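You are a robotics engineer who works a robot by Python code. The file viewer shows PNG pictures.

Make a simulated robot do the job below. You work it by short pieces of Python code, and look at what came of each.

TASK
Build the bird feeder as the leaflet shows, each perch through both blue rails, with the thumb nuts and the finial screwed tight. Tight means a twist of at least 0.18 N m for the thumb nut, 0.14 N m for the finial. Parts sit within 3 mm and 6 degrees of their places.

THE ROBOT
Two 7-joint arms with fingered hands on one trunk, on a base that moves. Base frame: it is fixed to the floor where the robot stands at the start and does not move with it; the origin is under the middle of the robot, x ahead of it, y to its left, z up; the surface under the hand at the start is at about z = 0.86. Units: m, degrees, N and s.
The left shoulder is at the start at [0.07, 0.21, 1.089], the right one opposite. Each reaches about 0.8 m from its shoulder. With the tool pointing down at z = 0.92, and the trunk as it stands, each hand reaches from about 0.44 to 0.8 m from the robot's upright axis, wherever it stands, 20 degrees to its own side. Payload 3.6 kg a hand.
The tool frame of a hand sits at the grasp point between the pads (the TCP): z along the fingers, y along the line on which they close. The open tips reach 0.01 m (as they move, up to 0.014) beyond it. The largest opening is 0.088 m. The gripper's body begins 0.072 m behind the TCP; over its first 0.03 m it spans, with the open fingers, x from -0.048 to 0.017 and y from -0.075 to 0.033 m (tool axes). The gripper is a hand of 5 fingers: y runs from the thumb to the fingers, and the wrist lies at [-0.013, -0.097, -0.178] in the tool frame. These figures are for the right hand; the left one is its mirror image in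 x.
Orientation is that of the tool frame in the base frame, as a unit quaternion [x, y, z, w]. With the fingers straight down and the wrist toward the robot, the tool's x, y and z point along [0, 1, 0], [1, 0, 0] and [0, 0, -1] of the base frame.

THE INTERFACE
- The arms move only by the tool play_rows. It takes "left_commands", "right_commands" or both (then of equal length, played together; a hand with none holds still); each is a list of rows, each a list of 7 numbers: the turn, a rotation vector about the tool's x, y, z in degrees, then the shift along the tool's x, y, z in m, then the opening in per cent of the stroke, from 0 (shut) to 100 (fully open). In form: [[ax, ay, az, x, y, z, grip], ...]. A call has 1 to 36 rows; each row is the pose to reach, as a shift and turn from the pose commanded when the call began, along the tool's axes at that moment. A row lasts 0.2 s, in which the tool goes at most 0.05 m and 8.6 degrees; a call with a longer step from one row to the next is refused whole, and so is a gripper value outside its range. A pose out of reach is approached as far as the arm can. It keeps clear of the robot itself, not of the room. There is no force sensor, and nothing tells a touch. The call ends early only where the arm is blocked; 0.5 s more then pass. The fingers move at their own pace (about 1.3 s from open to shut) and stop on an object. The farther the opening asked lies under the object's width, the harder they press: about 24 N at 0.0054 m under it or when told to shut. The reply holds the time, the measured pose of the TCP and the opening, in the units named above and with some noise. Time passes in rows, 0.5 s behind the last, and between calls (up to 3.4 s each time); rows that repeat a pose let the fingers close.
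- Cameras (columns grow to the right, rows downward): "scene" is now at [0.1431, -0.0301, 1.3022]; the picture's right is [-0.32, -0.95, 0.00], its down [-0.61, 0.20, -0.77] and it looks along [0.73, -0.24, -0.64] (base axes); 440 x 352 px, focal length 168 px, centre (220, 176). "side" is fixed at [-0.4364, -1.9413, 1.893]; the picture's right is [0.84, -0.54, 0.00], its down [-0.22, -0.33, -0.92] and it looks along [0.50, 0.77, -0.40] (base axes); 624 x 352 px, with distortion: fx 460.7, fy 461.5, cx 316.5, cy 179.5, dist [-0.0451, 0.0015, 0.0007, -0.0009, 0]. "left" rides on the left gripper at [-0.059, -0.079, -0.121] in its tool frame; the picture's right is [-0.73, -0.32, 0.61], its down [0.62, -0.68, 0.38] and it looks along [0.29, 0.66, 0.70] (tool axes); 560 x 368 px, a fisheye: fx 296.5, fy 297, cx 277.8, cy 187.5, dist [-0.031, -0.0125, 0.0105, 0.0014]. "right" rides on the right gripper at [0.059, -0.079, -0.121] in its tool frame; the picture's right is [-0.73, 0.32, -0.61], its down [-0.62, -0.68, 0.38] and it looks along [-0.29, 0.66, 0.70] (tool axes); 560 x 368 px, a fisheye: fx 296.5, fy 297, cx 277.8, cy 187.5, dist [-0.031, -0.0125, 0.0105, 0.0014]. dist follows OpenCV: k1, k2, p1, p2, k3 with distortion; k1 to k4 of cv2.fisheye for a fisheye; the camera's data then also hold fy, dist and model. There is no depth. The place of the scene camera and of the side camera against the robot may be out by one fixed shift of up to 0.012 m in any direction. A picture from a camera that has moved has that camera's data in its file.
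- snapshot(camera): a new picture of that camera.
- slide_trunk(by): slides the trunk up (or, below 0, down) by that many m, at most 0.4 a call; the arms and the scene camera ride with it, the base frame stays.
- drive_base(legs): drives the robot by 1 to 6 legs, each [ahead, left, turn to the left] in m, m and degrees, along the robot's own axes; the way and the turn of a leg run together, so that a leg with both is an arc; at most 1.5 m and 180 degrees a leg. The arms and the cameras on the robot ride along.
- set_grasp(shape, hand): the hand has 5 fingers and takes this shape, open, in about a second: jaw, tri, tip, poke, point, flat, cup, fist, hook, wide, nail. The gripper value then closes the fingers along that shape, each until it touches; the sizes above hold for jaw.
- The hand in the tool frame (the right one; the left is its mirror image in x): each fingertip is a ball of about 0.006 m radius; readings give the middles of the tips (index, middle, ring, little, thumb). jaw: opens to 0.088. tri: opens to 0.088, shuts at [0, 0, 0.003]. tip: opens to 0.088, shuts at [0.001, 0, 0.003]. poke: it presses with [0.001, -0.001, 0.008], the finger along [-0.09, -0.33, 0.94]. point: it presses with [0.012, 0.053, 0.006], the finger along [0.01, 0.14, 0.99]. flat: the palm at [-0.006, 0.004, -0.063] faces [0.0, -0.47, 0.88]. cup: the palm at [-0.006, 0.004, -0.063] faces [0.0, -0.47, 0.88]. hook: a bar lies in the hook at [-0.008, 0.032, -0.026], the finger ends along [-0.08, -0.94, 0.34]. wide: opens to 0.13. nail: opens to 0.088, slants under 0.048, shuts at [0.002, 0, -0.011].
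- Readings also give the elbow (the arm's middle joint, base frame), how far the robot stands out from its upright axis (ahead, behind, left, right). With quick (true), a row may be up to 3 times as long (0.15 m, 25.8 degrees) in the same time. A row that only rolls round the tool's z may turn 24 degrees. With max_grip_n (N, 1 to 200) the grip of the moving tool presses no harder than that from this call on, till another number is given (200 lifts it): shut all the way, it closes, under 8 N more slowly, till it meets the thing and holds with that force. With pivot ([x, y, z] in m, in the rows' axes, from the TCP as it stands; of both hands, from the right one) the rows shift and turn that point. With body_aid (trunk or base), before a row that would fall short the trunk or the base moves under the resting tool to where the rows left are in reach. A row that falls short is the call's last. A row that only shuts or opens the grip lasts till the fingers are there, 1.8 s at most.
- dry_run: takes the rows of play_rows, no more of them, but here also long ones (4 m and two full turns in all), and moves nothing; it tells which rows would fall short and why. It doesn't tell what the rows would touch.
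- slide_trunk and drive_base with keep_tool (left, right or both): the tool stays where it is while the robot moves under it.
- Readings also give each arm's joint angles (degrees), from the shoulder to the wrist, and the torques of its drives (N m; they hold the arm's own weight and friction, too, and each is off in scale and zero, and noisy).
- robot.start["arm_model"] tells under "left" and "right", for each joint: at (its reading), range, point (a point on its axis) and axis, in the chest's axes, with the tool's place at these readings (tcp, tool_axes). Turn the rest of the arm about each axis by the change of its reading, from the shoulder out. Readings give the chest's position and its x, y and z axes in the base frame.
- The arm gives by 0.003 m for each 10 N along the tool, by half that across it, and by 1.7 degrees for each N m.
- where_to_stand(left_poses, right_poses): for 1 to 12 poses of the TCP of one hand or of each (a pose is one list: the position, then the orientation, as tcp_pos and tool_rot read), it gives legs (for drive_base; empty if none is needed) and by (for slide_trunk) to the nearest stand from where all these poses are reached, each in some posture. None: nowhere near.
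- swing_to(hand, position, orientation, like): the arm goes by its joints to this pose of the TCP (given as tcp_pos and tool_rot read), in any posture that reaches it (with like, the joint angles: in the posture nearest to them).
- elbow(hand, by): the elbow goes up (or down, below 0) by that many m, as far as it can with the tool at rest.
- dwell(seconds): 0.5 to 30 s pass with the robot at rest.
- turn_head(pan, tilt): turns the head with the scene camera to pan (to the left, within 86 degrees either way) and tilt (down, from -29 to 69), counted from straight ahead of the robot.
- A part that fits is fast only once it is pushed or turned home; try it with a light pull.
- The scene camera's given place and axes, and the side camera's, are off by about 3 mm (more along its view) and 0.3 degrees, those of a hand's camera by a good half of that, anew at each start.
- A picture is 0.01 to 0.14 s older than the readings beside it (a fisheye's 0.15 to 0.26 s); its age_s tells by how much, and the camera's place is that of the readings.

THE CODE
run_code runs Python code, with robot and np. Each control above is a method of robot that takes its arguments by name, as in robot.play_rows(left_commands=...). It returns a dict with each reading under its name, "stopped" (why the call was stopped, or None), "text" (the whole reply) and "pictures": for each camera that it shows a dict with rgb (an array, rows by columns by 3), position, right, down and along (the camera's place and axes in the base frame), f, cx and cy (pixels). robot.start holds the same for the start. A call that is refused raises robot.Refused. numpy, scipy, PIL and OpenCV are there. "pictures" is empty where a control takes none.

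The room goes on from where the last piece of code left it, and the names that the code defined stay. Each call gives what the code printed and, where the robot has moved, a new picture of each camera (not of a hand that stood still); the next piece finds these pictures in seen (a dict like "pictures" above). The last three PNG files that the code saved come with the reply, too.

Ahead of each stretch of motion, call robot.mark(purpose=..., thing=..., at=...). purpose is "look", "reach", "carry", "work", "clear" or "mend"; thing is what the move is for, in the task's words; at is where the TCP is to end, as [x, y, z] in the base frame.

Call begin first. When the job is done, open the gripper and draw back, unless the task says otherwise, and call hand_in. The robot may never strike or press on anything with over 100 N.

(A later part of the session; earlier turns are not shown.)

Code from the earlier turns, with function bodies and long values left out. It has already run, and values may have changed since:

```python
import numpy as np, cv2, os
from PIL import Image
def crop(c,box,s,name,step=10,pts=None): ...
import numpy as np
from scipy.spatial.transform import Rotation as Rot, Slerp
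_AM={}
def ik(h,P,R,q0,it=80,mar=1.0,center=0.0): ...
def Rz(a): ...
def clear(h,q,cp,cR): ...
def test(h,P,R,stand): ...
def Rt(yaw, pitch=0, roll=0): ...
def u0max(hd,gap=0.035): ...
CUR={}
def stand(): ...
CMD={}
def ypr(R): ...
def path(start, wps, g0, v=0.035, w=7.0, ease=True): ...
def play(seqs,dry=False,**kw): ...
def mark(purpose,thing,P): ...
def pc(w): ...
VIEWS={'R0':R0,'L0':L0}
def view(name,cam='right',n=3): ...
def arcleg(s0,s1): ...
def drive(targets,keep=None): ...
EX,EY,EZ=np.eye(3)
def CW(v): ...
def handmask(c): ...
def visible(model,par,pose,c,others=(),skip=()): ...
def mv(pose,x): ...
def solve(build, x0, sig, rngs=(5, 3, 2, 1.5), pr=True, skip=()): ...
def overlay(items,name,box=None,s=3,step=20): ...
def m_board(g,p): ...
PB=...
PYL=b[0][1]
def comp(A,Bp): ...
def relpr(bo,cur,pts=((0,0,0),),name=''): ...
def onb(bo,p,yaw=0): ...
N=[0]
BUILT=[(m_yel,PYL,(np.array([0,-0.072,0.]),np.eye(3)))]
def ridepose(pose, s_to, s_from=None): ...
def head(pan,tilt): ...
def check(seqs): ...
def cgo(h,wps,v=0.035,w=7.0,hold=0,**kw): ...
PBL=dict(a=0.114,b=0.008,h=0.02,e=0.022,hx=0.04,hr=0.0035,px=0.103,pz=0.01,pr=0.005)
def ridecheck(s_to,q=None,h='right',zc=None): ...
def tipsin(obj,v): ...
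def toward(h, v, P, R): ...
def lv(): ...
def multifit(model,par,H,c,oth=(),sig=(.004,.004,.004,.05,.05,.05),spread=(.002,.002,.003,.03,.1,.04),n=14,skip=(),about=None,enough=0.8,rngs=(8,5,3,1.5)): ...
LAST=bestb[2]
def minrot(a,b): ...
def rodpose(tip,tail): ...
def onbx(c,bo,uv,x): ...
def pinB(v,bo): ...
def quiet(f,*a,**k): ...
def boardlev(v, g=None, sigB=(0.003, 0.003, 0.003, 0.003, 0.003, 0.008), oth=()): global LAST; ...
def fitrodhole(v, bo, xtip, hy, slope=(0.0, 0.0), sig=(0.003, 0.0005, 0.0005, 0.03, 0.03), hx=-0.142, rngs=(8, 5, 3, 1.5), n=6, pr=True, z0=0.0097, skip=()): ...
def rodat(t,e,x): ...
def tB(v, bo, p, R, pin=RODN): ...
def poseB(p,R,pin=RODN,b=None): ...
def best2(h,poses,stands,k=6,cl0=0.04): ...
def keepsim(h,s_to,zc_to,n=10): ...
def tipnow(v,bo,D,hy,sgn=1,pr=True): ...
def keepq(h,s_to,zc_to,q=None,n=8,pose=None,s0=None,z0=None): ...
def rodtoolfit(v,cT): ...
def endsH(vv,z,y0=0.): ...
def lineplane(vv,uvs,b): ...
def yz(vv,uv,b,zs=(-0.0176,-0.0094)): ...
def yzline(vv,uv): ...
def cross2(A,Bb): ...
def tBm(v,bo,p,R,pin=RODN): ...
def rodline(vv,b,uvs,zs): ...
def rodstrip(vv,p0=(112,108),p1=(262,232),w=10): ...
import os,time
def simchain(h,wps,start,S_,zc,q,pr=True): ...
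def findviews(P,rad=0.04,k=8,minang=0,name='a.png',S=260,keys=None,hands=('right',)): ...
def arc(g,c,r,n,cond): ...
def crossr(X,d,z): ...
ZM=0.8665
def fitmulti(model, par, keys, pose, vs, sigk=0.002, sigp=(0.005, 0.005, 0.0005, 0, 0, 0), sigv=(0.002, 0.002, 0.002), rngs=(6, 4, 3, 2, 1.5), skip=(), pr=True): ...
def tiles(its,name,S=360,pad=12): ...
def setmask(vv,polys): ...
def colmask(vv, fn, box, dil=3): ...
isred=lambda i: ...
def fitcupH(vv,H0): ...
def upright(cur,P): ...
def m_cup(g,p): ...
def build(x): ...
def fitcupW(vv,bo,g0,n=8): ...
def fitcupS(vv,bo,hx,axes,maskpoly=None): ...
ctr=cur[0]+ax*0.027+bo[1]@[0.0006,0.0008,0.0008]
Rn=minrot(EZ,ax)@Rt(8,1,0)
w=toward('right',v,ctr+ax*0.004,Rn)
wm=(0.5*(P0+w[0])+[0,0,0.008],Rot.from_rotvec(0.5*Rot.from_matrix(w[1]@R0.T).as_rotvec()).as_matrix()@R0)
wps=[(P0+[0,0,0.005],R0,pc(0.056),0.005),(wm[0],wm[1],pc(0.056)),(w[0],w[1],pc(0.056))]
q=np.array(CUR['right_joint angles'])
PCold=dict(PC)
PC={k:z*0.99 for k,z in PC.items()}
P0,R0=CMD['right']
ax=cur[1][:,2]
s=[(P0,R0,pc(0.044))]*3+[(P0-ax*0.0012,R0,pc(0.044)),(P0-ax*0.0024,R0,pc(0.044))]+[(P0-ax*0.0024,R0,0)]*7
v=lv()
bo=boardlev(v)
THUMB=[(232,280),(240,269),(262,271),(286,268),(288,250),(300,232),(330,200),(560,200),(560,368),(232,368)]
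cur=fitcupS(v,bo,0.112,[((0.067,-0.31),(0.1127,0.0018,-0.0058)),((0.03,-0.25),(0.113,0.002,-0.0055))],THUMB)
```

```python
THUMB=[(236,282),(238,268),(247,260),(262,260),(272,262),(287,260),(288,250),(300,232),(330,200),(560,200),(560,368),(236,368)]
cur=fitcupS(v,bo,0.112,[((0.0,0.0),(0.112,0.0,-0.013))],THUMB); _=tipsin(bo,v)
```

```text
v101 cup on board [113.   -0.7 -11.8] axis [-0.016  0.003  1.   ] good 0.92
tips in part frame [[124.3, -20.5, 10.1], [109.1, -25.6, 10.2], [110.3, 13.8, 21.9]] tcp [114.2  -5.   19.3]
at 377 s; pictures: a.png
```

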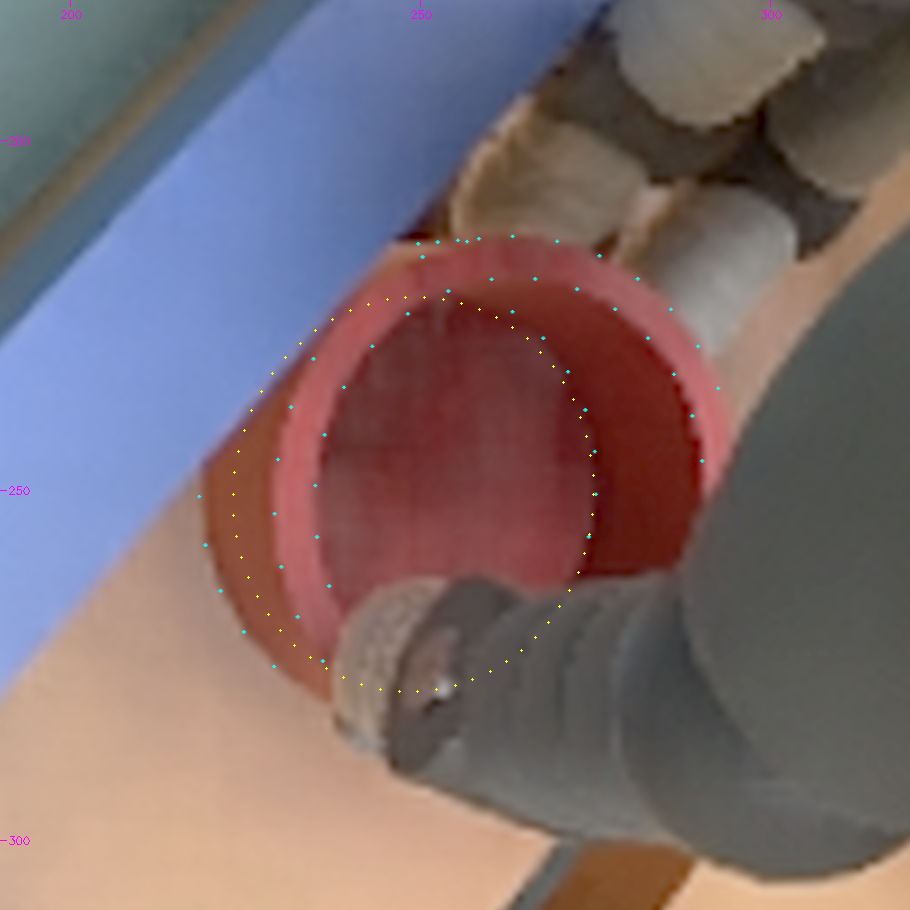

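```python
print(findviews((0.732,-0.03,0.95),0.11,8,20,'a.png',400,hands=('right','left')))
view('sc','scene',4); crop(VIEWS['sc'],(320,120,420,200),10,'b.png',20)
```

```text
['b2c', 'y2a']
at 377 s; pictures: a.png, b.png
```

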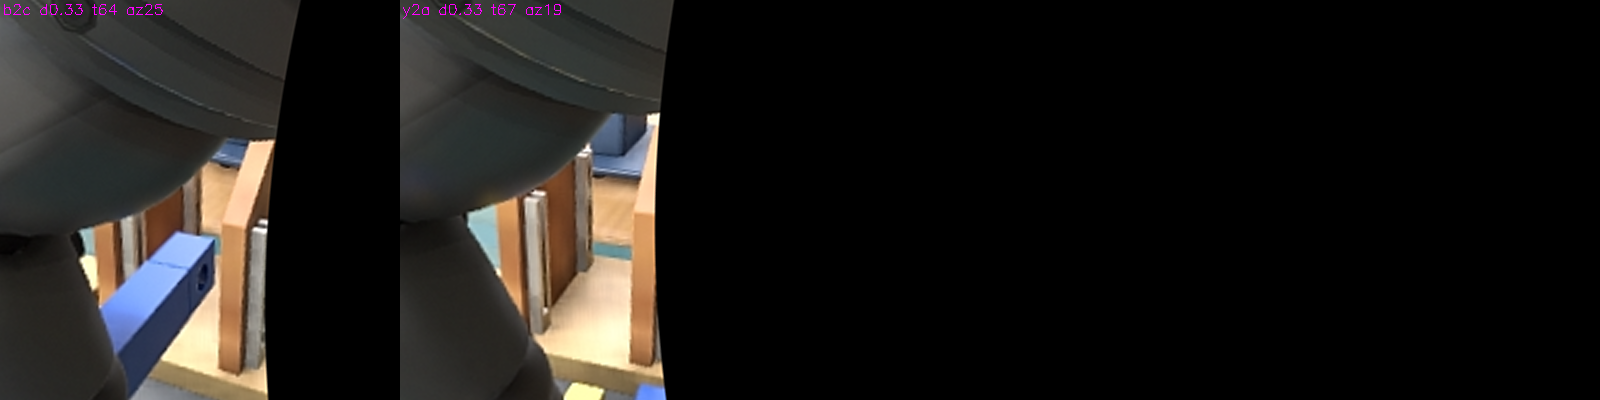

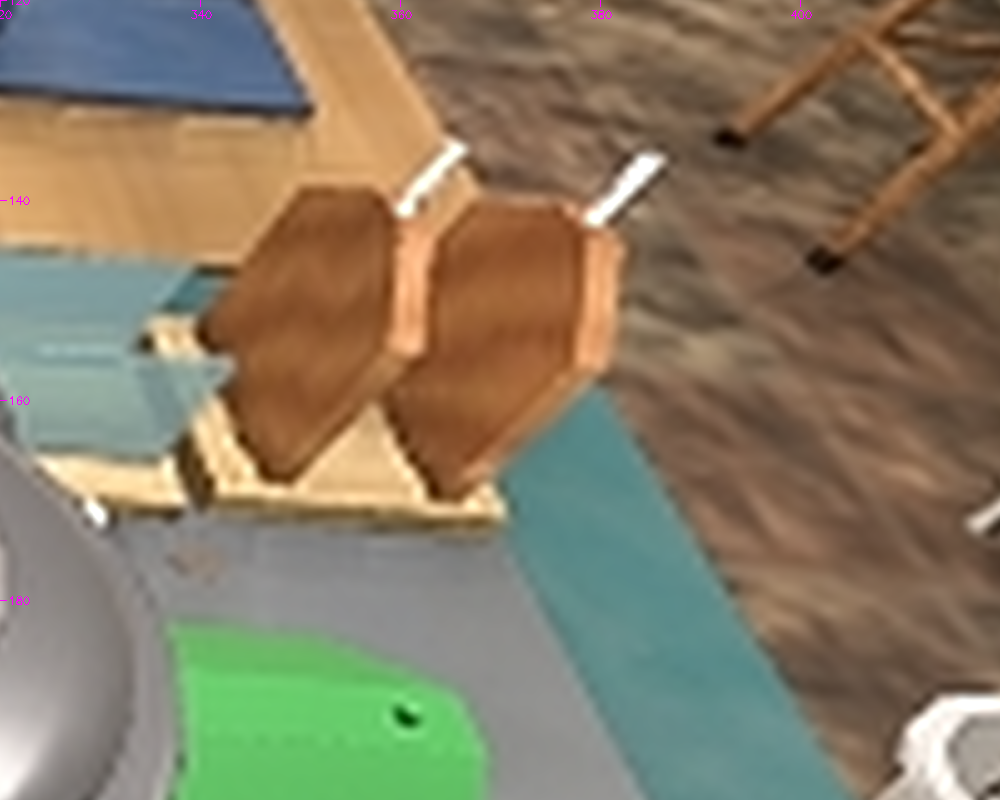

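```python
t0=time.time()
stands=[(u0max(hd)-0.003,v0,hd,zc) for hd in (0,20,40,60,80) for v0 in (0.1,0.25,0.4,0.55) for zc in (1.25,1.35)]
G1=np.array([0.732,0.003,0.975]); G2=np.array([0.733,-0.07,0.975]); SR=np.array([0.729,0.536,0.972]); SL=np.array([0.730,0.686,0.972])
print('turn: pick -90 place +90 right slot'); best2('right',[(G1,Rt(-90,-5)),(SR,Rt(90,-5))],stands,k=4)
print('no turn +90'); best2('right',[(G2,Rt(90,-5)),(SL,Rt(90,-5))],stands,k=3)
print('no turn -90'); best2('right',[(G2,Rt(-90,-5)),(SL,Rt(-90,-5))],stands,k=3)
print(time.time()-t0)
```

```text
turn: pick -90 place +90 right slot
[ 0.061  0.25  80.     1.25 ]
      1.2
      e0.49 m24 c5[5..5] [28, 123, -118, 82, 120, -39, 114]
      e0.50 m40 c14[14..14] [36, 96, -61, 77, 124, -41, -44]
[ 0.061  0.1   80.     1.25 ]
      1.2
      e0.45 m21 c5[5..5] [29, 123, -93, 94, 100, -60, 140]
      e0.57 m34 c14[13..14] [89, 66, -113, 46, 129, -47, -44]
[ 0.061  0.4   80.     1.25 ]
      1.2
      e0.57 m21 c5[5..5] [-45, 84, -123, 50, 67, 50, -146]
      e0.47 m31 c14[11..14] [70, 116, -99, 87, 132, -43, -61]
[ 0.032  0.25  60.     1.25 ]
      1.2
      e0.49 m20 c5[5..5] [13, 113, -69, 80, 98, -61, 126]
      e0.56 m33 c14[12..14] [90, 57, -114, 52, 130, -48, -50]
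no turn +90
no turn -90
5.872594356536865
at 377 s; pictures: none, as the robot has not moved
```

```python
def score(h,P,R,S_):
    r=test(h,P,R,S_)
    if r is None: return None
    rng=_AM[h]['rng']; qs=np.array(r[2]); mar=np.minimum(qs-rng[:,0],rng[:,1]-qs).min(1)
    s_=np.minimum(mar/15,r[1]/0.03); i=s_.argmax(); return r[0],mar[i],r[1][i],qs[i]
def table(h,P,R,hds,v0s,zc,du=0.003):
    print('     ',' '.join('%8.2f'%x for x in v0s))
    for hd in hds:
        row=[]
        for v0 in v0s:
            r=score(h,P,R,(u0max(hd)-du,v0,hd,zc)); row.append('    --  ' if r is None else '%2.0f/%2.0f/%2.0f'%(r[0]*100,r[1],r[2]*100))
        print('%4d '%hd,' '.join(row))
v0s=(-0.2,-0.1,0,0.1,0.2,0.3,0.4,0.5,0.6,0.7,0.8); hds=(0,20,40,60,80)
for nm,P_,R_ in (('G1+90',G1,Rt(90,-10)),('SL+90',SL,Rt(90,-10)),('G2-90',G2,Rt(-90,-10)),('SL-90',SL,Rt(-90,-10)),('SR+90',SR,Rt(90,-10))):
    print(nm); table('right',P_,R_,hds,v0s,1.27)
```

```text
G1+90
         -0.20    -0.10     0.00     0.10     0.20     0.30     0.40     0.50     0.60     0.70     0.80
   0      --       --       --       --       --       --       --       --       --       --       --  
  20      --       --   59/19/ 4 58/19/ 4 59/13/ 4     --       --       --       --       --       --  
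  40      --   57/22/ 4 55/22/ 4 55/22/ 4 56/16/ 4 60/ 2/ 4     --       --       --       --       --  
  60  54/29/ 4 52/29/ 4 51/23/ 4 52/24/ 4 55/15/ 4     --       --       --       --       --       --  
  80  49/26/ 4 48/23/ 4 49/21/ 4 51/15/ 4 56/11/ 4     --       --       --       --       --       --  
SL+90
         -0.20    -0.10     0.00     0.10     0.20     0.30     0.40     0.50     0.60     0.70     0.80
   0      --       --       --       --       --       --       --       --       --       --       --  
  20      --       --       --       --       --       --       --       --       --   59/21/ 6 58/19/ 7
  40      --       --       --       --       --       --       --   59/23/ 6 56/27/ 8 54/26/ 8 55/22/ 8
  60      --       --       --       --       --       --   57/30/ 9 53/32/ 9 51/29/ 8 51/30/10 52/24/ 9
  80      --       --       --       --       --   56/33/11 51/39/11 48/39/11 48/29/12 49/20/11 52/14/10
G2-90
         -0.20    -0.10     0.00     0.10     0.20     0.30     0.40     0.50     0.60     0.70     0.80
   0      --       --       --   59/ 1/ 4 59/ 5/ 4 59/ 9/ 4     --       --       --       --       --  
  20      --       --   58/ 1/ 4 56/ 4/ 4 56/ 6/ 4 57/ 9/ 4     --       --       --       --       --  
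  40      --   56/ 1/ 4 53/ 2/ 4 52/ 2/ 4 53/ 2/ 4 55/ 7/ 4 59/16/ 4     --       --       --       --  
  60  54/16/ 4 50/23/ 4 49/23/ 4 49/23/ 4 51/23/ 4 55/34/ 4     --       --       --       --       --  
  80  48/22/ 4 46/22/ 4 45/26/ 4 47/25/ 4 51/33/ 4 56/23/ 4     --       --       --       --       --  
SL-90
         -0.20    -0.10     0.00     0.10     0.20     0.30     0.40     0.50     0.60     0.70     0.80
   0      --       --       --       --       --       --       --       --       --       --       --  
  20      --       --       --       --       --       --       --       --       --   60/ 2/ 5 57/ 4/ 9
  40      --       --       --       --       --       --       --       --   58/ 7/ 6 54/ 1/11 52/ 3/10
  60      --       --       --       --       --       --       --   57/ 9/ 7 52/21/ 8 49/28/ 9 48/26/14
  80      --       --       --       --       --       --       --   50/20/15 47/25/15 45/28/15 46/26/15
SR+90
         -0.20    -0.10     0.00     0.10     0.20     0.30     0.40     0.50     0.60     0.70     0.80
   0      --       --       --       --       --       --       --       --       --       --       --  
  20      --       --       --       --       --       --       --   59/19/ 8 58/21/ 9 58/17/ 7 60/ 5/ 5
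  40      --       --       --       --       --       --   57/27/13 55/27/12 54/25/10 55/18/ 8 58/ 9/ 7
  60      --       --       --       --   60/21/12 55/31/14 52/31/14 51/33/13 51/27/11 54/19/ 9 58/ 7/ 8
  80      --       --       --   59/30/14 53/34/14 50/39/14 48/34/14 48/24/14 50/17/12 54/13/ 9     --
at 377 s; pictures: none, as the robot has not moved
```

```python
q=np.array(CUR['right_joint angles']); S=stand(); zc=CUR['chest position'][2]
P0,R0=CMD['right']
pa=np.array([0.403,0.099,0.893]); pr_=np.array([0.7283,0.499,0.891])
for S2,yw in [((0.025,0.45,45),0),((0.025,0.5,40),0),((0.025,0.5,40),-30),((-0.02,0.45,45),0),((-0.03,0.45,45),-20)]:
    print(S2,yw)
    mid=(np.array([0.60,0.27,0.99]),Rt(yw,-5)); rp=ridepose(mid,S2)
    q1=simchain('right',[(P0+[0,0,0.06],R0,0),(rp[0],rp[1],0)],CMD['right'],S,zc,q)
    simchain('right',[(pa+[0,0,0.08],Rt(yw,0),0),(pa,Rt(yw,0),0),(pa+[0,0,0.08],Rt(yw,0),0),(pr_+[0,0,0.06],Rt(0,0),0),(pr_,Rt(0,0),0)],mid,S2,zc,q1)
```

```text
(0.025, 0.45, 45) 0
     [0.735 0.721 0.956] [  7. -18.  -3.] [  89.   63. -111.   63.   80.  -64.   66.] [17, 0.058, 'leaf', 0.0]
     [0.638 0.489 0.99 ] [23. -5. -0.] [  95.  123. -109.  126.   51.  -61.   60.] [15, 0.023, 'leaf', 0.0001]
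     [0.403 0.099 0.973] [0. 0. 0.] [  38.  146. -128.  133.  -69.  -25.  171.] [1, 0.137, 'leaf', 0.0025]
     [0.403 0.099 0.893] [0. 0. 0.] [  48.  131. -141.  124.  -62.  -36.  164.] [5, 0.112, 'table', 0.0001]
     [0.403 0.099 0.973] [0. 0. 0.] [  38.  146. -128.  133.  -69.  -25.  171.] [1, 0.152, 'table', 0.0025]
     [0.728 0.499 0.951] [0. 0. 0.] [-59. 128.  17.  94.  57. -41. 107.] [3, 0.043, 'leaf', 0.0002]
     [0.728 0.499 0.891] [0. 0. 0.] [-65. 146.  -2.  91.  46. -24. 140.] [1, 0.05, 'leaf', 0.0141]
(0.025, 0.5, 40) 0
     [0.735 0.721 0.956] [  7. -18.  -3.] [  89.   63. -111.   63.   80.  -64.   66.] [17, 0.058, 'leaf', 0.0]
     [0.654 0.497 0.99 ] [28. -5. -0.] [  95.  121. -109.  122.   55.  -57.   52.] [17, 0.037, 'leaf', 0.0001]
     [0.403 0.099 0.973] [0. 0. 0.] [  44.  146. -123.  126.  -71.  -15.  171.] [1, 0.137, 'leaf', 0.0109]
     [0.403 0.099 0.893] [0. 0. 0.] [  55.  134. -137.  117.  -70.  -22.  167.] [1, 0.112, 'table', 0.0001]
     [0.403 0.099 0.973] [0. 0. 0.] [  44.  146. -123.  126.  -71.  -15.  171.] [1, 0.152, 'table', 0.0109]
     [0.728 0.499 0.951] [0. 0. 0.] [-56. 144.  -1.  94.  54. -24. 123.] [3, 0.043, 'leaf', 0.0002]
     [0.728 0.499 0.891] [0. 0. 0.] [-65. 146.  -1.  91.  41. -23. 140.] [1, 0.048, 'leaf', 0.0144]
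(0.025, 0.5, 40) -30
     [0.735 0.721 0.956] [  7. -18.  -3.] [  89.   63. -111.   63.   80.  -64.   66.] [17, 0.058, 'leaf', 0.0]
     [0.654 0.497 0.99 ] [-2. -5. -0.] [  97.  114. -111.  124.   47.  -76.   88.] [5, 0.039, 'leaf', 0.0001]
     [0.403 0.099 0.973] [-30.   0.   0.] [  43.  146. -120.  134.  -12.  -28.  140.] [1, 0.116, 'leaf', 0.0]
     [0.403 0.099 0.893] [-30.   0.   0.] [  58.  135. -135.  126.  -18.  -36.  141.] [7, 0.112, 'table', 0.0001]
     [0.403 0.099 0.973] [-30.   0.   0.] [  43.  146. -120.  134.  -12.  -28.  140.] [1, 0.152, 'table', 0.0]
     [0.728 0.499 0.951] [0. 0. 0.] [ 37.  64. -43.  94.  36. -72.  67.] [5, 0.035, 'leaf', 0.0001]
     [0.728 0.499 0.891] [0. 0. 0.] [ 33.  60. -45.  88.  31. -65.  69.] [13, 0.049, 'leaf', 0.0]
(-0.02, 0.45, 45) 0
     [0.735 0.721 0.956] [  7. -18.  -3.] [  89.   63. -111.   63.   80.  -64.   66.] [17, 0.058, 'leaf', 0.0]
     [0.68  0.507 0.99 ] [23. -5. -0.] [  96.  116. -109.  117.   55.  -59.   57.] [17, 0.064, 'leaf', 0.0001]
     [0.403 0.099 0.973] [0. 0. 0.] [  44.  146. -121.  129.  -54.  -15.  159.] [1, 0.137, 'leaf', 0.0002]
     [0.403 0.099 0.893] [0. 0. 0.] [  52.  131. -134.  121.  -53.  -27.  157.] [9, 0.112, 'table', 0.0001]
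     [0.403 0.099 0.973] [0. 0. 0.] [  44.  146. -121.  129.  -54.  -16.  160.] [1, 0.152, 'table', 0.0001]
     [0.728 0.499 0.951] [0. 0. 0.] [-62. 146.  -3.  81.  75. -19. 108.] [1, 0.043, 'leaf', 0.0002]
     [0.728 0.499 0.891] [0. 0. 0.] [-65. 133.  13.  80.  62. -30. 106.] [1, 0.046, 'leaf', 0.0605]
(-0.03, 0.45, 45) -20
     [0.735 0.721 0.956] [  7. -18.  -3.] [  89.   63. -111.   63.   80.  -64.   66.] [17, 0.058, 'leaf', 0.0]
     [0.689 0.51  0.99 ] [ 3. -5. -0.] [  97.  111. -110.  116.   50.  -71.   80.] [10, 0.063, 'leaf', 0.0001]
     [0.403 0.099 0.973] [-20.   0.   0.] [  48.  146. -117.  134.   -2.  -27.  125.] [1, 0.12, 'leaf', 0.0001]
     [0.403 0.099 0.893] [-20.   0.   0.] [  64.  137. -133.  125.  -10.  -33.  126.] [6, 0.112, 'table', 0.0001]
     [0.403 0.099 0.973] [-20.   0.   0.] [  48.  146. -117.  134.   -2.  -27.  125.] [1, 0.152, 'table', 0.0]
     [0.728 0.499 0.951] [0. 0. 0.] [ 48.  61. -51.  78.  39. -67.  63.] [6, 0.039, 'leaf', 0.0]
     [0.728 0.499 0.891] [0. 0. 0.] [ 44.  57. -53.  71.  35. -60.  66.] [18, 0.039, 'leaf', 0.0]
at 377 s; pictures: none, as the robot has not moved
```

```python
def simall(h,wps,start,S_,zc,q):
    cp=np.array([S_[0],S_[1],zc]); cR=Rz(S_[2]); rng=_AM[h]['rng']; mar=999; cl=9; er=0; ex=0
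    for P,R,g in path(start,[(w[0],w[1],0) for w in wps],0,v=0.05,w=12,ease=False):
        q,ep,e2=ik(h,cR.T@(P-cp),cR.T@R,q,it=15); er=max(er,ep+e2*0.003)
        m_=np.minimum(q-rng[:,0],rng[:,1]-q); m_[3]=min(m_[3],(q[3]-10)*0.6); mar=min(mar,m_.min()); cl=min(cl,min(clear(h,q,cp,cR).values()))
        if er>0.003: return q,-1,cl,er
    return q,mar,cl,er
t0=time.time(); res=[]
for hd in (15,25,35,45):
  for du in (0.003,0.06):
    for v0 in (0.4,0.48,0.56):
      for z2 in (1.256,1.31):
        for yw in (-10,-35):
            S2=(u0max(hd)-du,v0,hd)
            mid=(np.array([0.62,0.22,0.99+z2-zc]),Rt(-20,-5)); rp=ridepose(mid,S2); rp=(rp[0]-[0,0,z2-zc],rp[1])
            q1,m1,c1,e1=simall('right',[(P0+[0,0,0.06],R0),rp],CMD['right'],S,zc,q)
            if m1<5: continue
            q2,m2,c2,e2=simall('right',[(pa+[0,0,0.07],Rt(yw,-3)),(pa,Rt(yw,-3)),(pa+[0,0,0.07],Rt(yw,-3)),(pr_+[-0.04,-0.1,0.07],Rt(0,-3)),(pr_+[0,0,0.05],Rt(10,-3)),(pr_,Rt(10,-3))],mid,S2,z2,q1)
            res.append((min(min(m1,m2)/15,min(c1,c2)/0.04),np.round(S2,3),z2,yw,round(m1),round(m2),round(c1,3),round(c2,3),q2.round(0)))
res.sort(key=lambda x:-x[0])
for r in res[:10]: print(r)
print(time.time()-t0)
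```

```text
(np.float64(0.8911870587671066), array([ 0.048,  0.56 , 15.   ]), 1.256, -10, 17, 13, np.float64(0.036), np.float64(0.05), array([  85.,   35., -118.,   71.,   60.,  -38.,   66.]))
(np.float64(0.8675652894080421), array([-0.022,  0.48 , 25.   ]), 1.256, -10, 17, 13, np.float64(0.058), np.float64(0.035), array([  81.,   30., -115.,   48.,   75.,  -37.,   52.]))
(np.float64(0.852546146649333), array([ 0.048,  0.56 , 15.   ]), 1.256, -35, 17, 13, np.float64(0.036), np.float64(0.05), array([  85.,   35., -118.,   71.,   60.,  -38.,   65.]))
(np.float64(0.7140336606933668), array([-0.022,  0.56 , 25.   ]), 1.256, -35, 17, 12, np.float64(0.058), np.float64(0.029), array([  83.,   41., -117.,   57.,   75.,  -33.,   49.]))
(np.float64(0.71212139341215), array([-0.022,  0.56 , 25.   ]), 1.256, -10, 17, 11, np.float64(0.058), np.float64(0.029), array([  83.,   41., -118.,   57.,   75.,  -33.,   49.]))
(np.float64(0.6781280806516311), array([-0.022,  0.48 , 25.   ]), 1.256, -35, 17, 10, np.float64(0.058), np.float64(0.035), array([  80.,   30., -114.,   48.,   74.,  -37.,   52.]))
(np.float64(0.5059484468653006), array([-0.022,  0.56 , 25.   ]), 1.31, -10, 17, 9, np.float64(0.058), np.float64(0.02), array([  79.,   34., -128.,   46.,   87.,  -23.,   46.]))
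(np.float64(0.4901866479061103), array([-0.009,  0.56 , 15.   ]), 1.256, -10, 17, 18, np.float64(0.058), np.float64(0.02), array([  79.,   26., -111.,   46.,   78.,  -36.,   41.]))
(np.float64(0.49003226556287527), array([-0.009,  0.56 , 15.   ]), 1.256, -35, 17, 17, np.float64(0.058), np.float64(0.02), array([  79.,   26., -111.,   46.,   78.,  -36.,   41.]))
(np.float64(0.42686924955301797), array([-0.022,  0.56 , 25.   ]), 1.31, -35, 17, 6, np.float64(0.058), np.float64(0.02), array([  77.,   34., -124.,   46.,   84.,  -25.,   46.]))
15.340205430984497
at 377 s; pictures: none, as the robot has not moved
```

```python
def leftclear(S_,zc_=None):
    return min(clear('left',np.array(CUR['left_joint angles']),np.array([S_[0],S_[1],zc_ or CUR['chest position'][2]]),Rz(S_[2])).values())
res=[]; S3=(0.058,0.29,78)
for hd in (28,33,40,48):
  for u0 in (0.025,-0.03,-0.08):
    for v0 in (0.36,0.44,0.52):
        S2=(u0,v0,hd); lc_=leftclear(S2)
        if lc_<0.06: continue
        for yw in (-10,-30):
            hovA=(pa+[0.03,0.0,0.085],Rt(yw,-8)); rp=ridepose(hovA,S2)
            mid=(np.array([0.55,0.16,0.99]),Rt(yw,-8)); rp=ridepose(mid,S2)
            q1,m1,c1,e1=simall('right',[(P0+[0,0,0.06],R0),rp],CMD['right'],S,zc,q)
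            if m1<5: continue
            out=(np.array([0.53,0.12,0.98]),Rt(yw-15,-3))
            q2,m2,c2,e2=simall('right',[hovA,(pa,Rt(yw,-3)),(pa+[0,0,0.06],Rt(yw,-3)),out],mid,S2,zc,q1)
            st=ridepose(out,S2,S3)
            q3,m3,c3,e3=simall('right',[(pr_+[-0.0,-0.08,0.06],Rt(12,-3)),(pr_+[0,0,0.04],Rt(12,-3)),(pr_,Rt(12,-3))],st,S3,zc,q2)
            res.append((round(min(min(m1,m2,m3)/15,min(c1,c2,c3)/0.04),2),np.round(S2,3),yw,round(m1),round(m2),round(m3),round(c1,3),round(c2,3),round(c3,3),round(lc_,2),st[0].round(2),q3.round(0)))
res.sort(key=lambda x:-x[0])
for r in res[:10]: print(*r)
```

```text
0.97 [-0.08  0.44 28.  ] -10 17 15 15 0.058 0.115 0.081 0.17 [0.7  0.55 0.98] [  99.   97. -132.   97.   42.  -51.   93.]
0.93 [-0.08  0.52 28.  ] -30 17 14 15 0.058 0.115 0.089 0.17 [0.76 0.5  0.98] [  99.   97. -132.   97.   42.  -51.   93.]
0.91 [-0.08  0.52 28.  ] -10 17 17 14 0.058 0.115 0.088 0.17 [0.76 0.5  0.98] [ 100.   98. -133.   97.   42.  -52.   93.]
0.81 [-0.08  0.44 33.  ] -10 17 13 12 0.058 0.115 0.088 0.2 [0.72 0.5  0.98] [ 102.   98. -135.   97.   42.  -52.   92.]
0.75 [-0.08  0.52 33.  ] -30 17 11 14 0.058 0.115 0.088 0.21 [0.77 0.44 0.98] [ 101.   98. -133.   97.   42.  -52.   93.]
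0.68 [-0.03  0.44 28.  ] -10 17 10 11 0.051 0.115 0.065 0.12 [0.66 0.51 0.98] [ 103.   98. -136.   97.   42.  -52.   92.]
0.64 [-0.03  0.52 28.  ] -30 15 10 12 0.058 0.115 0.088 0.13 [0.72 0.46 0.98] [ 102.   98. -135.   97.   42.  -52.   92.]
0.63 [-0.08  0.36 28.  ] -10 17 10 13 0.038 0.115 0.033 0.17 [0.63 0.6  0.98] [  98.   97. -131.   97.   42.  -51.   93.]
0.61 [-0.08  0.52 33.  ] -10 17 9 11 0.058 0.115 0.088 0.21 [0.77 0.44 0.98] [ 104.   98. -136.   97.   42.  -52.   92.]
0.56 [-0.08  0.36 33.  ] -10 17 8 14 0.058 0.115 0.051 0.2 [0.66 0.55 0.98] [  99.   97. -132.   97.   42.  -51.   93.]
at 377 s; pictures: none, as the robot has not moved
```

```python
S2=(-0.07,0.46,28); mid=(np.array([0.55,0.16,0.99]),Rt(-10,-8)); rp=ridepose(mid,S2); print(rp[0].round(3),ypr(rp[1]).round(1))
P0,R0=CMD['right']; g_=pc(0.056)
s=[(P0+[0,0,0.001],R0,g_)]*2+[(P0+[0,0,0.002],R0,g_)]*3+path((P0+[0,0,0.002],R0),[(P0+[0,0,0.015],R0,g_,0.007),(P0+[0,-0.01,0.06],R0,g_,0.02)],g_)+[]
s+=[s[-1]]*3
mark('clear','red cup',s[-1][0])
assert check({'right':s}); play({'right':s},max_grip_n=12)
N[0]+=1; v=lv(); view(v,'right',3); bo=boardlev(v); L0=LAST
oth=[(mm,pp,comp(bo,po)) for mm,pp,po in BUILT]; colmask(v,isred,(100,150,330,368))
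p,gd=multifit(m_cup,PC,onb(bo,(0.112,0,-0.013)),CW(v),oth=oth,sig=(.001,.001,.004,.1,.1,0.0001),spread=(.0,.0,0.002,.03,.03,0),rngs=(4,3,2,1.5),enough=0.85,n=5,skip=('foot',))
relpr(bo,p); print(gd); tiles([(m_cup,PC,p,CW(v),oth)],'a.png',500,25)
```

```text
[0.707 0.599 0.99 ] [29.7 -8.   0. ]
right P [0.7358 0.7149 0.9549] ypr [  7.41 -17.5   -2.55] err mm [ 1.   3.4 -1.2] open 0.0557 
   q [89.3, 65.7, -109.7, 67.5, 77.9, -64.4, 67.4] tq [11.02, 0.27, 4.6, -1.06, -0.2, 0.17, 0.08] elbow [0.569 0.457 1.25 ] clear {'leaf': 0.074}
   stand [ 0.038  0.433 67.7  ] chest z 1.2599 t 379.4
   board [0.7277 0.6108 0.8757] [89.35 -0.02  0.14] good 0.93 n 269
 rel mm [[112.77, -0.11, -11.55]] ypr [0.   0.17 0.77]
0.9651162790697675
at 379 s; pictures: scene, right, side, a.png
```

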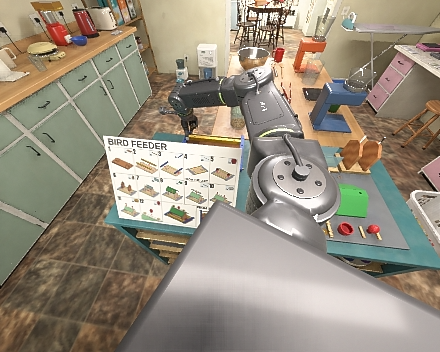

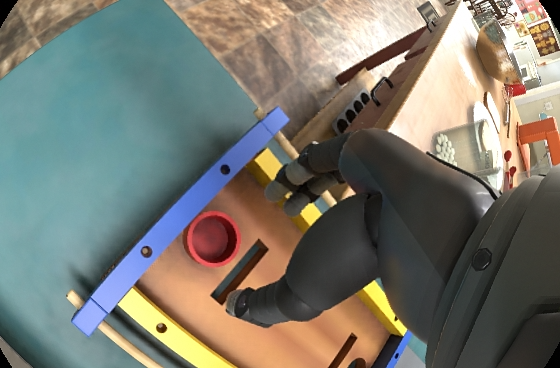

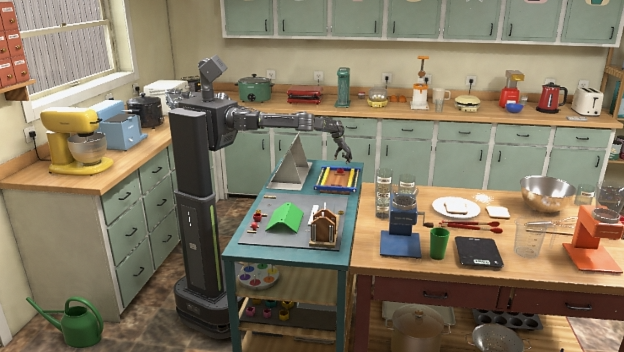

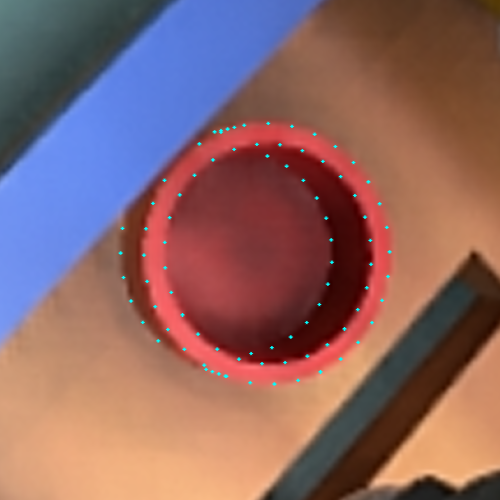

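```python
mark('reach','second red cup',pa)
cgo('right',[(rp[0],rp[1],pc(0.058))],v=0.03,w=6,hold=3,max_grip_n=12)
N[0]+=1; v=lv(); view(v,'right',3); bo=boardlev(v); L0=LAST
oth=[(mm,pp,comp(bo,po)) for mm,pp,po in BUILT]
for par in (PC,PCold):
    p,gd=multifit(m_cup,par,onb(bo,(0.112,0,-0.013)),CW(v),oth=oth,sig=(.002,.002,.004,.02,.02,0.0001),spread=(.0,.0,0.002,.0,.0,0),rngs=(4,3,2,1.5),enough=0.85,n=5,skip=('foot',))
    relpr(bo,p); print(gd)
tiles([(m_cup,PCold,p,CW(v),oth)],'a.png',600,25)
print(ridecheck(S2), arcleg(stand(),np.array(S2)))
```

```text
right P [0.7082 0.6014 0.9905] ypr [29.65 -8.22 -0.11] err mm [1.3 2.8 0.5] open 0.0566 
   q [92.6, 97.5, -105.6, 102.5, 63.7, -57.7, 52.4] tq [4.56, -0.29, 5.84, -0.08, -0.33, 0.21, 0.2] elbow [0.542 0.289 1.248] clear {'leaf': 0.089}
   stand [ 0.038  0.433 67.7  ] chest z 1.2542 t 381.7
   board [0.7287 0.6092 0.8762] [89.36 -0.1  -0.11] good 0.94 n 450
 rel mm [[112.04, -0.19, -11.45]] ypr [-0.   -0.14  0.44]
0.946236559139785
 rel mm [[112.89, -1.02, -13.69]] ypr [-0.   -0.12  0.56]
0.956989247311828
{'leaf': 0.076, 'jars': 0.232, 'grinder': 0.378, 'gables': 0.205, 'panes': 0.184, 'table': 0.219} [-0.054010000546253184, 0.10015226100661202, -39.7]
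at 382 s; pictures: scene, right, side, a.png
```

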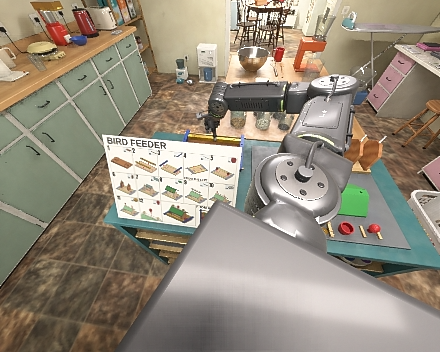

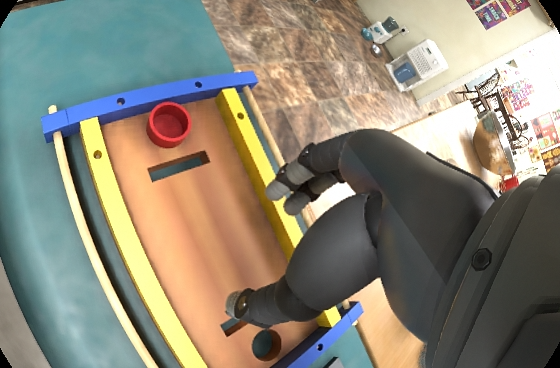

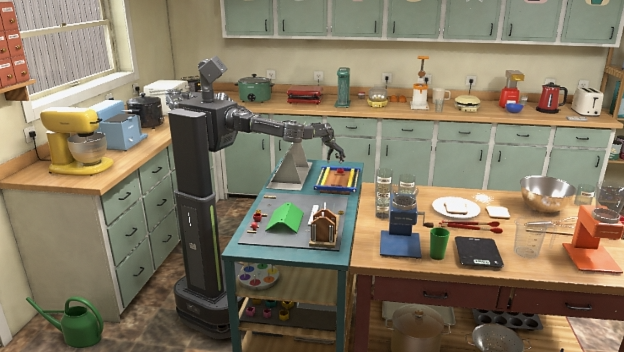

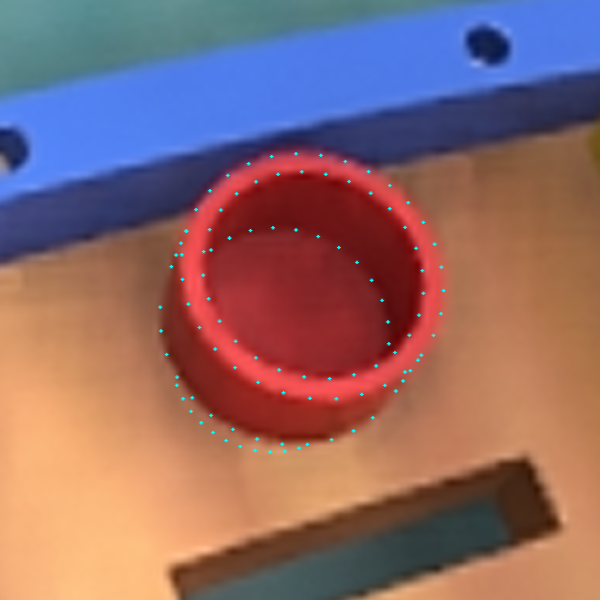

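```python
print(len(BUILT),[(m.__name__,po[0].round(4).tolist()) for m,p_,po in BUILT]); print(PB,PYL,PBL)
vs=['v101','v102','v103']; bos=[quiet(boardlev,k) for k in vs]
VIEWS['v101'].pop('mask',None); m=handmask(VIEWS['v101']).copy(); m[190:300,200:296]=0; cv2.fillPoly(m,[np.array(THUMB,np.int32)],1); VIEWS['v101']['mask']=m
def build(x):
    par=dict(PC); par['R']+=x[3]; par['ri']+=x[4]; par['hf']+=x[5]; par['fl']+=x[6]; out=[]
    for j,k in enumerate(vs):
        b=mv(bos[j],x[11+6*j:17+6*j]); c=CW(k)
        parts=[(mm,pp,comp(b,(po[0]+[0,0,x[7+i]],po[1]))) for i,(mm,pp,po) in enumerate(BUILT)]
        cup=(m_cup,par,comp(b,(np.array([0.112,0,-0.0115])+x[:3],np.eye(3))))
        cb=(lambda g,p:g.occ.append((np.array([-.02,-.02,0]),np.array([.02,.02,.03]))),{},cup[2])
        out.append((*cup,c,parts))
        out.append((m_board,PB,b,c,parts+[cb]))
        for i,pt in enumerate(parts): out.append((*pt,c,[o for o in parts if o is not pt]+[cb,(m_board,PB,b)]))
    return out
sig=[.0005,.0005,.003,.0005,.0005,.001,.001]+[.001]*4+[.002,.002,.002,.01,.01,.01]*3
x,sd=solve(build,np.zeros(len(sig)),sig,(2,1.5,1.5),skip=('foot','ypin','bpin','hole'))
print('cup',(x[:3]*1000).round(2),'R ri hf fl',(x[3:7]*1000).round(2),'rails dz',(x[7:11]*1000).round(2),'sd',(sd[:11]*1000).round(2))
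print('shoulder z',(-0.0115+x[2]+PC['hf']+x[5])*1000,'top z',(-0.0115+x[2]+PC['h'])*1000)
im=crop(VIEWS['v103'],(135,92,215,172),10,None,200); Image.fromarray((255*(im/255.)**0.7).astype(np.uint8)).save('a.png')
```

```text
4 [('m_yel', [0.0, -0.072, 0.0]), ('m_yel', [0.0, 0.072, 0.0]), ('m_blue', [0.142, 0.0, 0.0]), ('m_blue', [-0.142, 0.0, 0.0])]
{'a': 0.15, 'b': 0.08, 't': 0.0173, 'sx': 0.075, 'sw': 0.0066, 'sl': 0.0306, 'hx': 0.112, 'hr': 0.0165, 'yx': 0.1, 'yy': 0.072, 'bx': 0.142, 'by': 0.04, 'ph': 0.014, 'pr': 0.003, 'pr2': 0.002} {'a': 0.133, 'b': 0.008, 'h': 0.02, 'hx': 0.1, 'hr': 0.0035} {'a': 0.114, 'b': 0.008, 'h': 0.02, 'e': 0.022, 'hx': 0.04, 'hr': 0.0037, 'px': 0.1022, 'pz': 0.01, 'pr': 0.005}
   fit n/med px: [(45, 0.12), (26, 0.75), (1, 0.9), (7, 0.59), (131, 0.2), (86, 0.12), (41, 0.08), (18, 0.23), (40, 0.15), (109, 0.66), (28, 0.1), (93, 0.16), (35, 0.13), (59, 0.09), (81, 0.17), (147, 0.27), (71, 0.35)]
cup [ 0.42 -0.5  -0.87] R ri hf fl [ 0.05  0.06 -0.04 -1.22] rails dz [-1.38  0.64  0.27 -0.12] sd [0.07 0.09 0.29 0.05 0.06 0.39 0.29 0.26 0.38 0.28 0.3 ]
shoulder z 0.6757410925102403 top z 16.603022819003343
at 382 s; pictures: a.png
```

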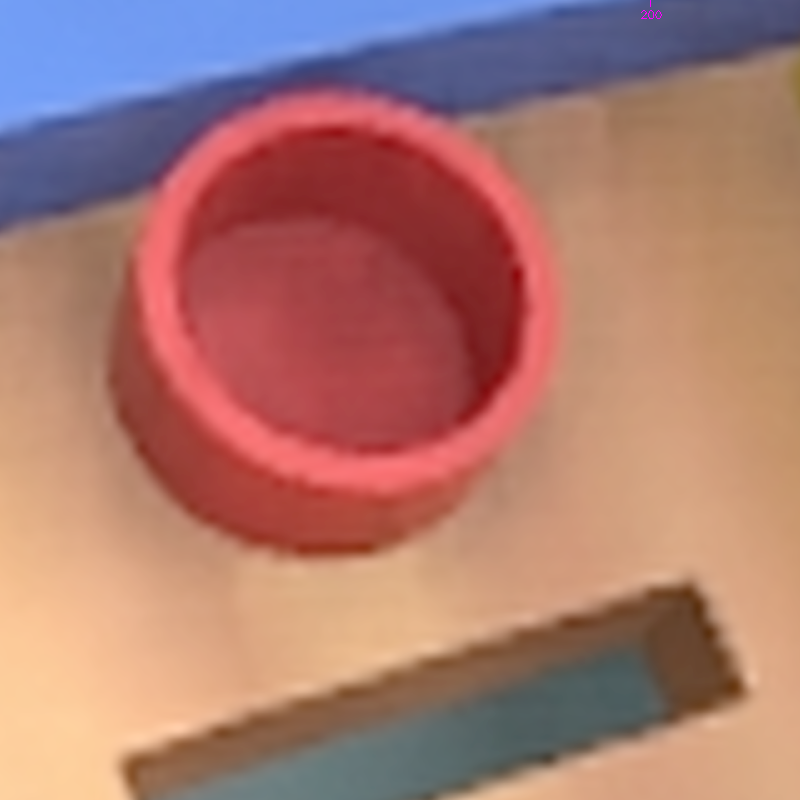

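```python
PC=dict(R=0.01985,ri=0.01678,h=0.0288,hf=0.0128,rf=0.0157,fl=0.0118)
def m_cupS(g,p):
    g.cur='top'; g.circle((0,0,p['h']),p['R'],n=24); g.circle((0,0,p['h']),p['ri'],n=20)
    g.occ.append((np.array([-.016,-.016,0.012]),np.array([.016,.016,.027])))
drive([S2]); head(-35,52)
N[0]+=1; v=lv(); view(v,'right',3)
crop(VIEWS[v],(0,0,560,368),2,'a.png',50)
```

```text
left P [0.3174 0.8665 1.0927] ypr [13.61 14.93  0.25] err mm [0. 0. 0.] open 0.0878 
   q [91.6, 61.6, -94.6, 124.7, 43.7, -56.1, 63.6] tq [12.62, -0.16, 7.96, 0.16, -0.48, 0.22, 0.11] elbow [-0.08   0.987  1.256] clear {}
right P [0.556  0.1697 0.9886] ypr [-9.33 -8.31 -0.07] err mm [0. 0. 0.] open 0.0566 
   q [92.5, 97.4, -105.6, 102.4, 63.7, -57.7, 52.4] tq [5.21, -0.12, 5.86, 0.31, -0.24, 0.2, 0.06] elbow [0.23  0.033 1.246] clear {}
   stand [-0.067  0.459 28.6  ] chest z 1.2543 t 384.1
at 385 s; pictures: scene, right, left, side, a.png
```

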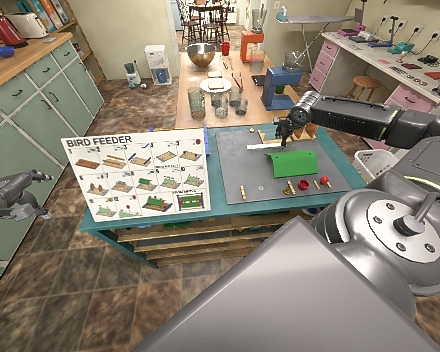

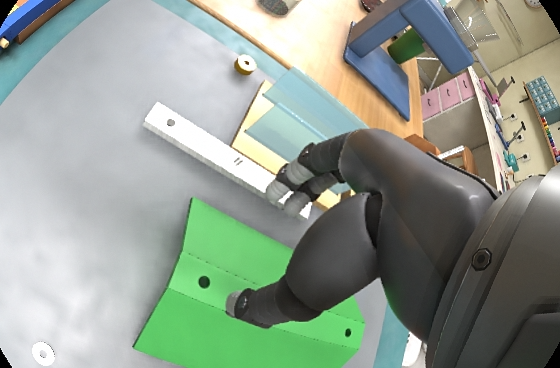

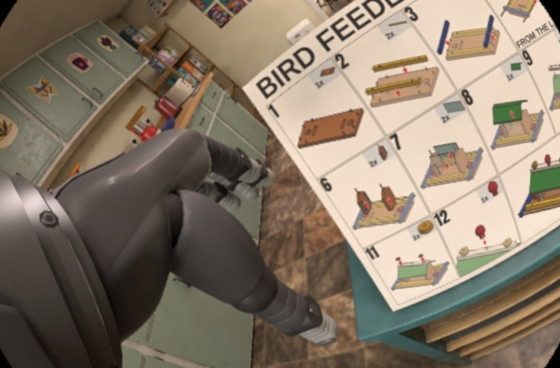

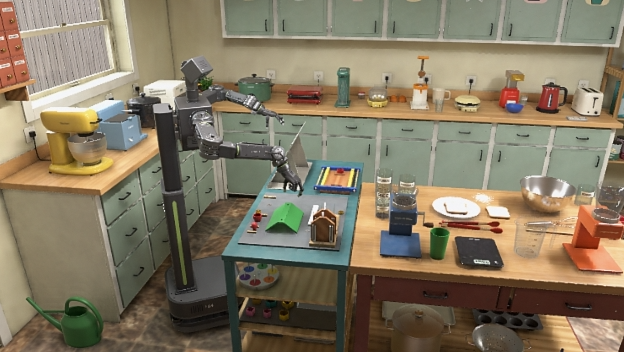

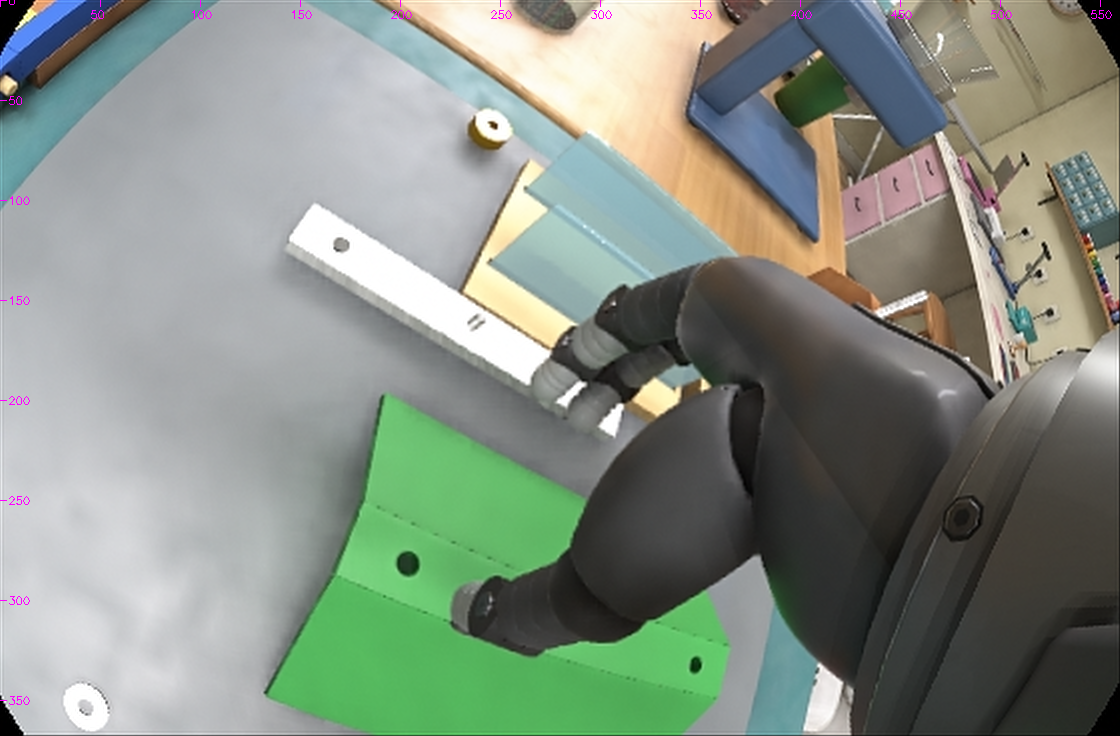

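```python
q=np.array(CUR['right_joint angles']); S=stand(); zc=CUR['chest position'][2]
Rg=Rt(-10,0,0); hovA=(pa+[0.0,0.0,0.05],Rg)
wps=[(pa+[0.03,0.012,0.085],Rt(-10,-3),pc(0.058)),(hovA[0],Rg,pc(0.058),0.02)]
simchain('right',wps+[(pa,Rg,0)],CMD['right'],S,zc,q)
cgo('right',wps,v=0.03,hold=4,max_grip_n=12)
N[0]+=1; v=lv(); view(v,'right',3); colmask(v,isred,(150,190,310,330))
cupA,gd=multifit(m_cup,PC,(np.array([0.403,0.099,ZM]),np.eye(3)),CW(v),sig=(.004,.004,.002,0,0,0),spread=(.003,.003,0,0,0,0),rngs=(5,3,2,1.5),enough=0.85); print(cupA[0],gd)
overlay([(m_cup,PC,cupA,CW(v),[])],'a.png',(0,60,460,368),2,50)
```

```text
[0.433 0.111 0.978] [-10.  -3.   0.] [  89.  124. -109.  124.   51.  -50.   54.] [20, 0.2, 'table', 0.0]
     [0.403 0.099 0.943] [-10.   0.   0.] [  91.  130. -119.  126.   39.  -43.   58.] [17, 0.162, 'table', 0.0]
     [0.403 0.099 0.893] [-10.   0.   0.] [  98.  128. -131.  121.   29.  -39.   63.] [16, 0.112, 'table', 0.0]
right P [0.4014 0.098  0.9454] ypr [-9.8   0.15  0.07] err mm [-1.6 -1.   2.4] open 0.0566 
   q [90.9, 131.4, -118.3, 126.3, 39.4, -42.1, 56.7] tq [-2.67, -0.9, 4.96, 1.16, -0.14, 0.32, 0.14] elbow [0.056 0.002 1.237] clear {}
   stand [-0.067  0.459 28.7  ] chest z 1.2541 t 388.2
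[0.40306053 0.09752453 0.86832301] 0.9405940594059405
at 388 s; pictures: scene, right, side, a.png
```

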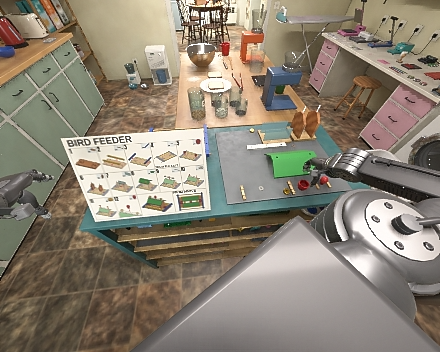

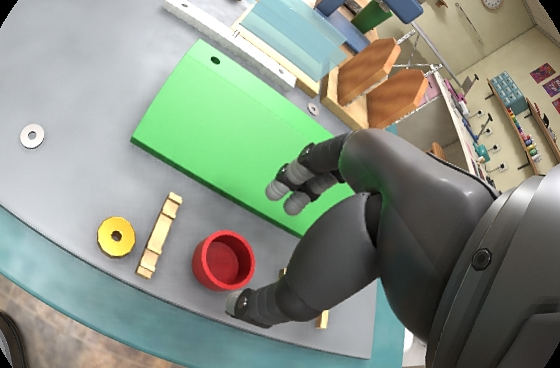

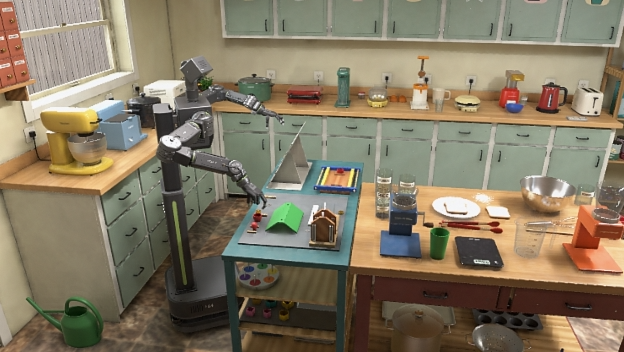

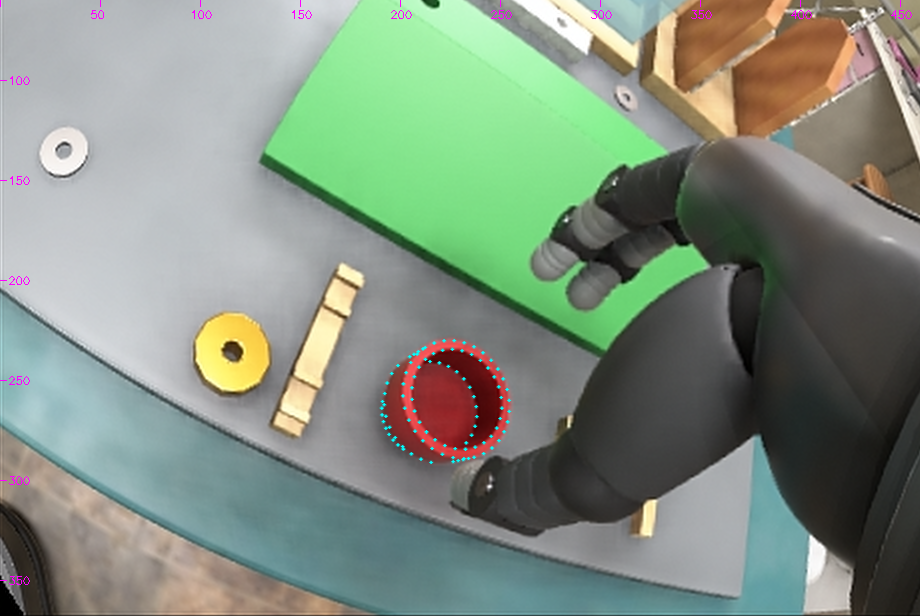

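```python
w=toward('right',v,cupA[0]+[0,0,0.0255],Rg)
mark('reach','second red cup',w[0])
cgo('right',[(w[0],w[1],pc(0.056),0.014)],hold=3,max_grip_n=12)
N[0]+=1; v=lv(); view(v,'right',3); colmask(v,isred,(190,190,310,300))
cupA,gd=multifit(m_cup,PC,cupA,CW(v),sig=(.003,.003,.003,0,0,0),spread=(.002,.002,0.001,0,0,0),rngs=(5,3,2,1.5),enough=0.85); print(cupA[0],gd)
rel,tp=tipsin(cupA,v)
overlay([(m_cup,PC,cupA,CW(v),[])],'a.png',(100,100,420,368),3,50)
```

```text
right P [0.4054 0.0981 0.895 ] ypr [-9.8   0.15  0.07] err mm [1.1 0.3 1.9] open 0.0554 
   q [97.5, 128.2, -130.4, 120.3, 30.0, -38.4, 62.1] tq [-1.81, -1.58, 4.91, 1.54, -0.2, 0.27, 0.1] elbow [0.067 0.006 1.212] clear {'table': 0.114}
   stand [-0.067  0.459 28.7  ] chest z 1.2541 t 390.1
[0.40343524 0.09918062 0.86854259] 0.9069767441860465
tips in part frame [[37.3, 2.5, 23.4], [34.5, -11.8, 23.3], [-31.8, 6.4, 23.6]] tcp [ 2.6  0.5 25.7]
at 390 s; pictures: scene, right, side, a.png
```

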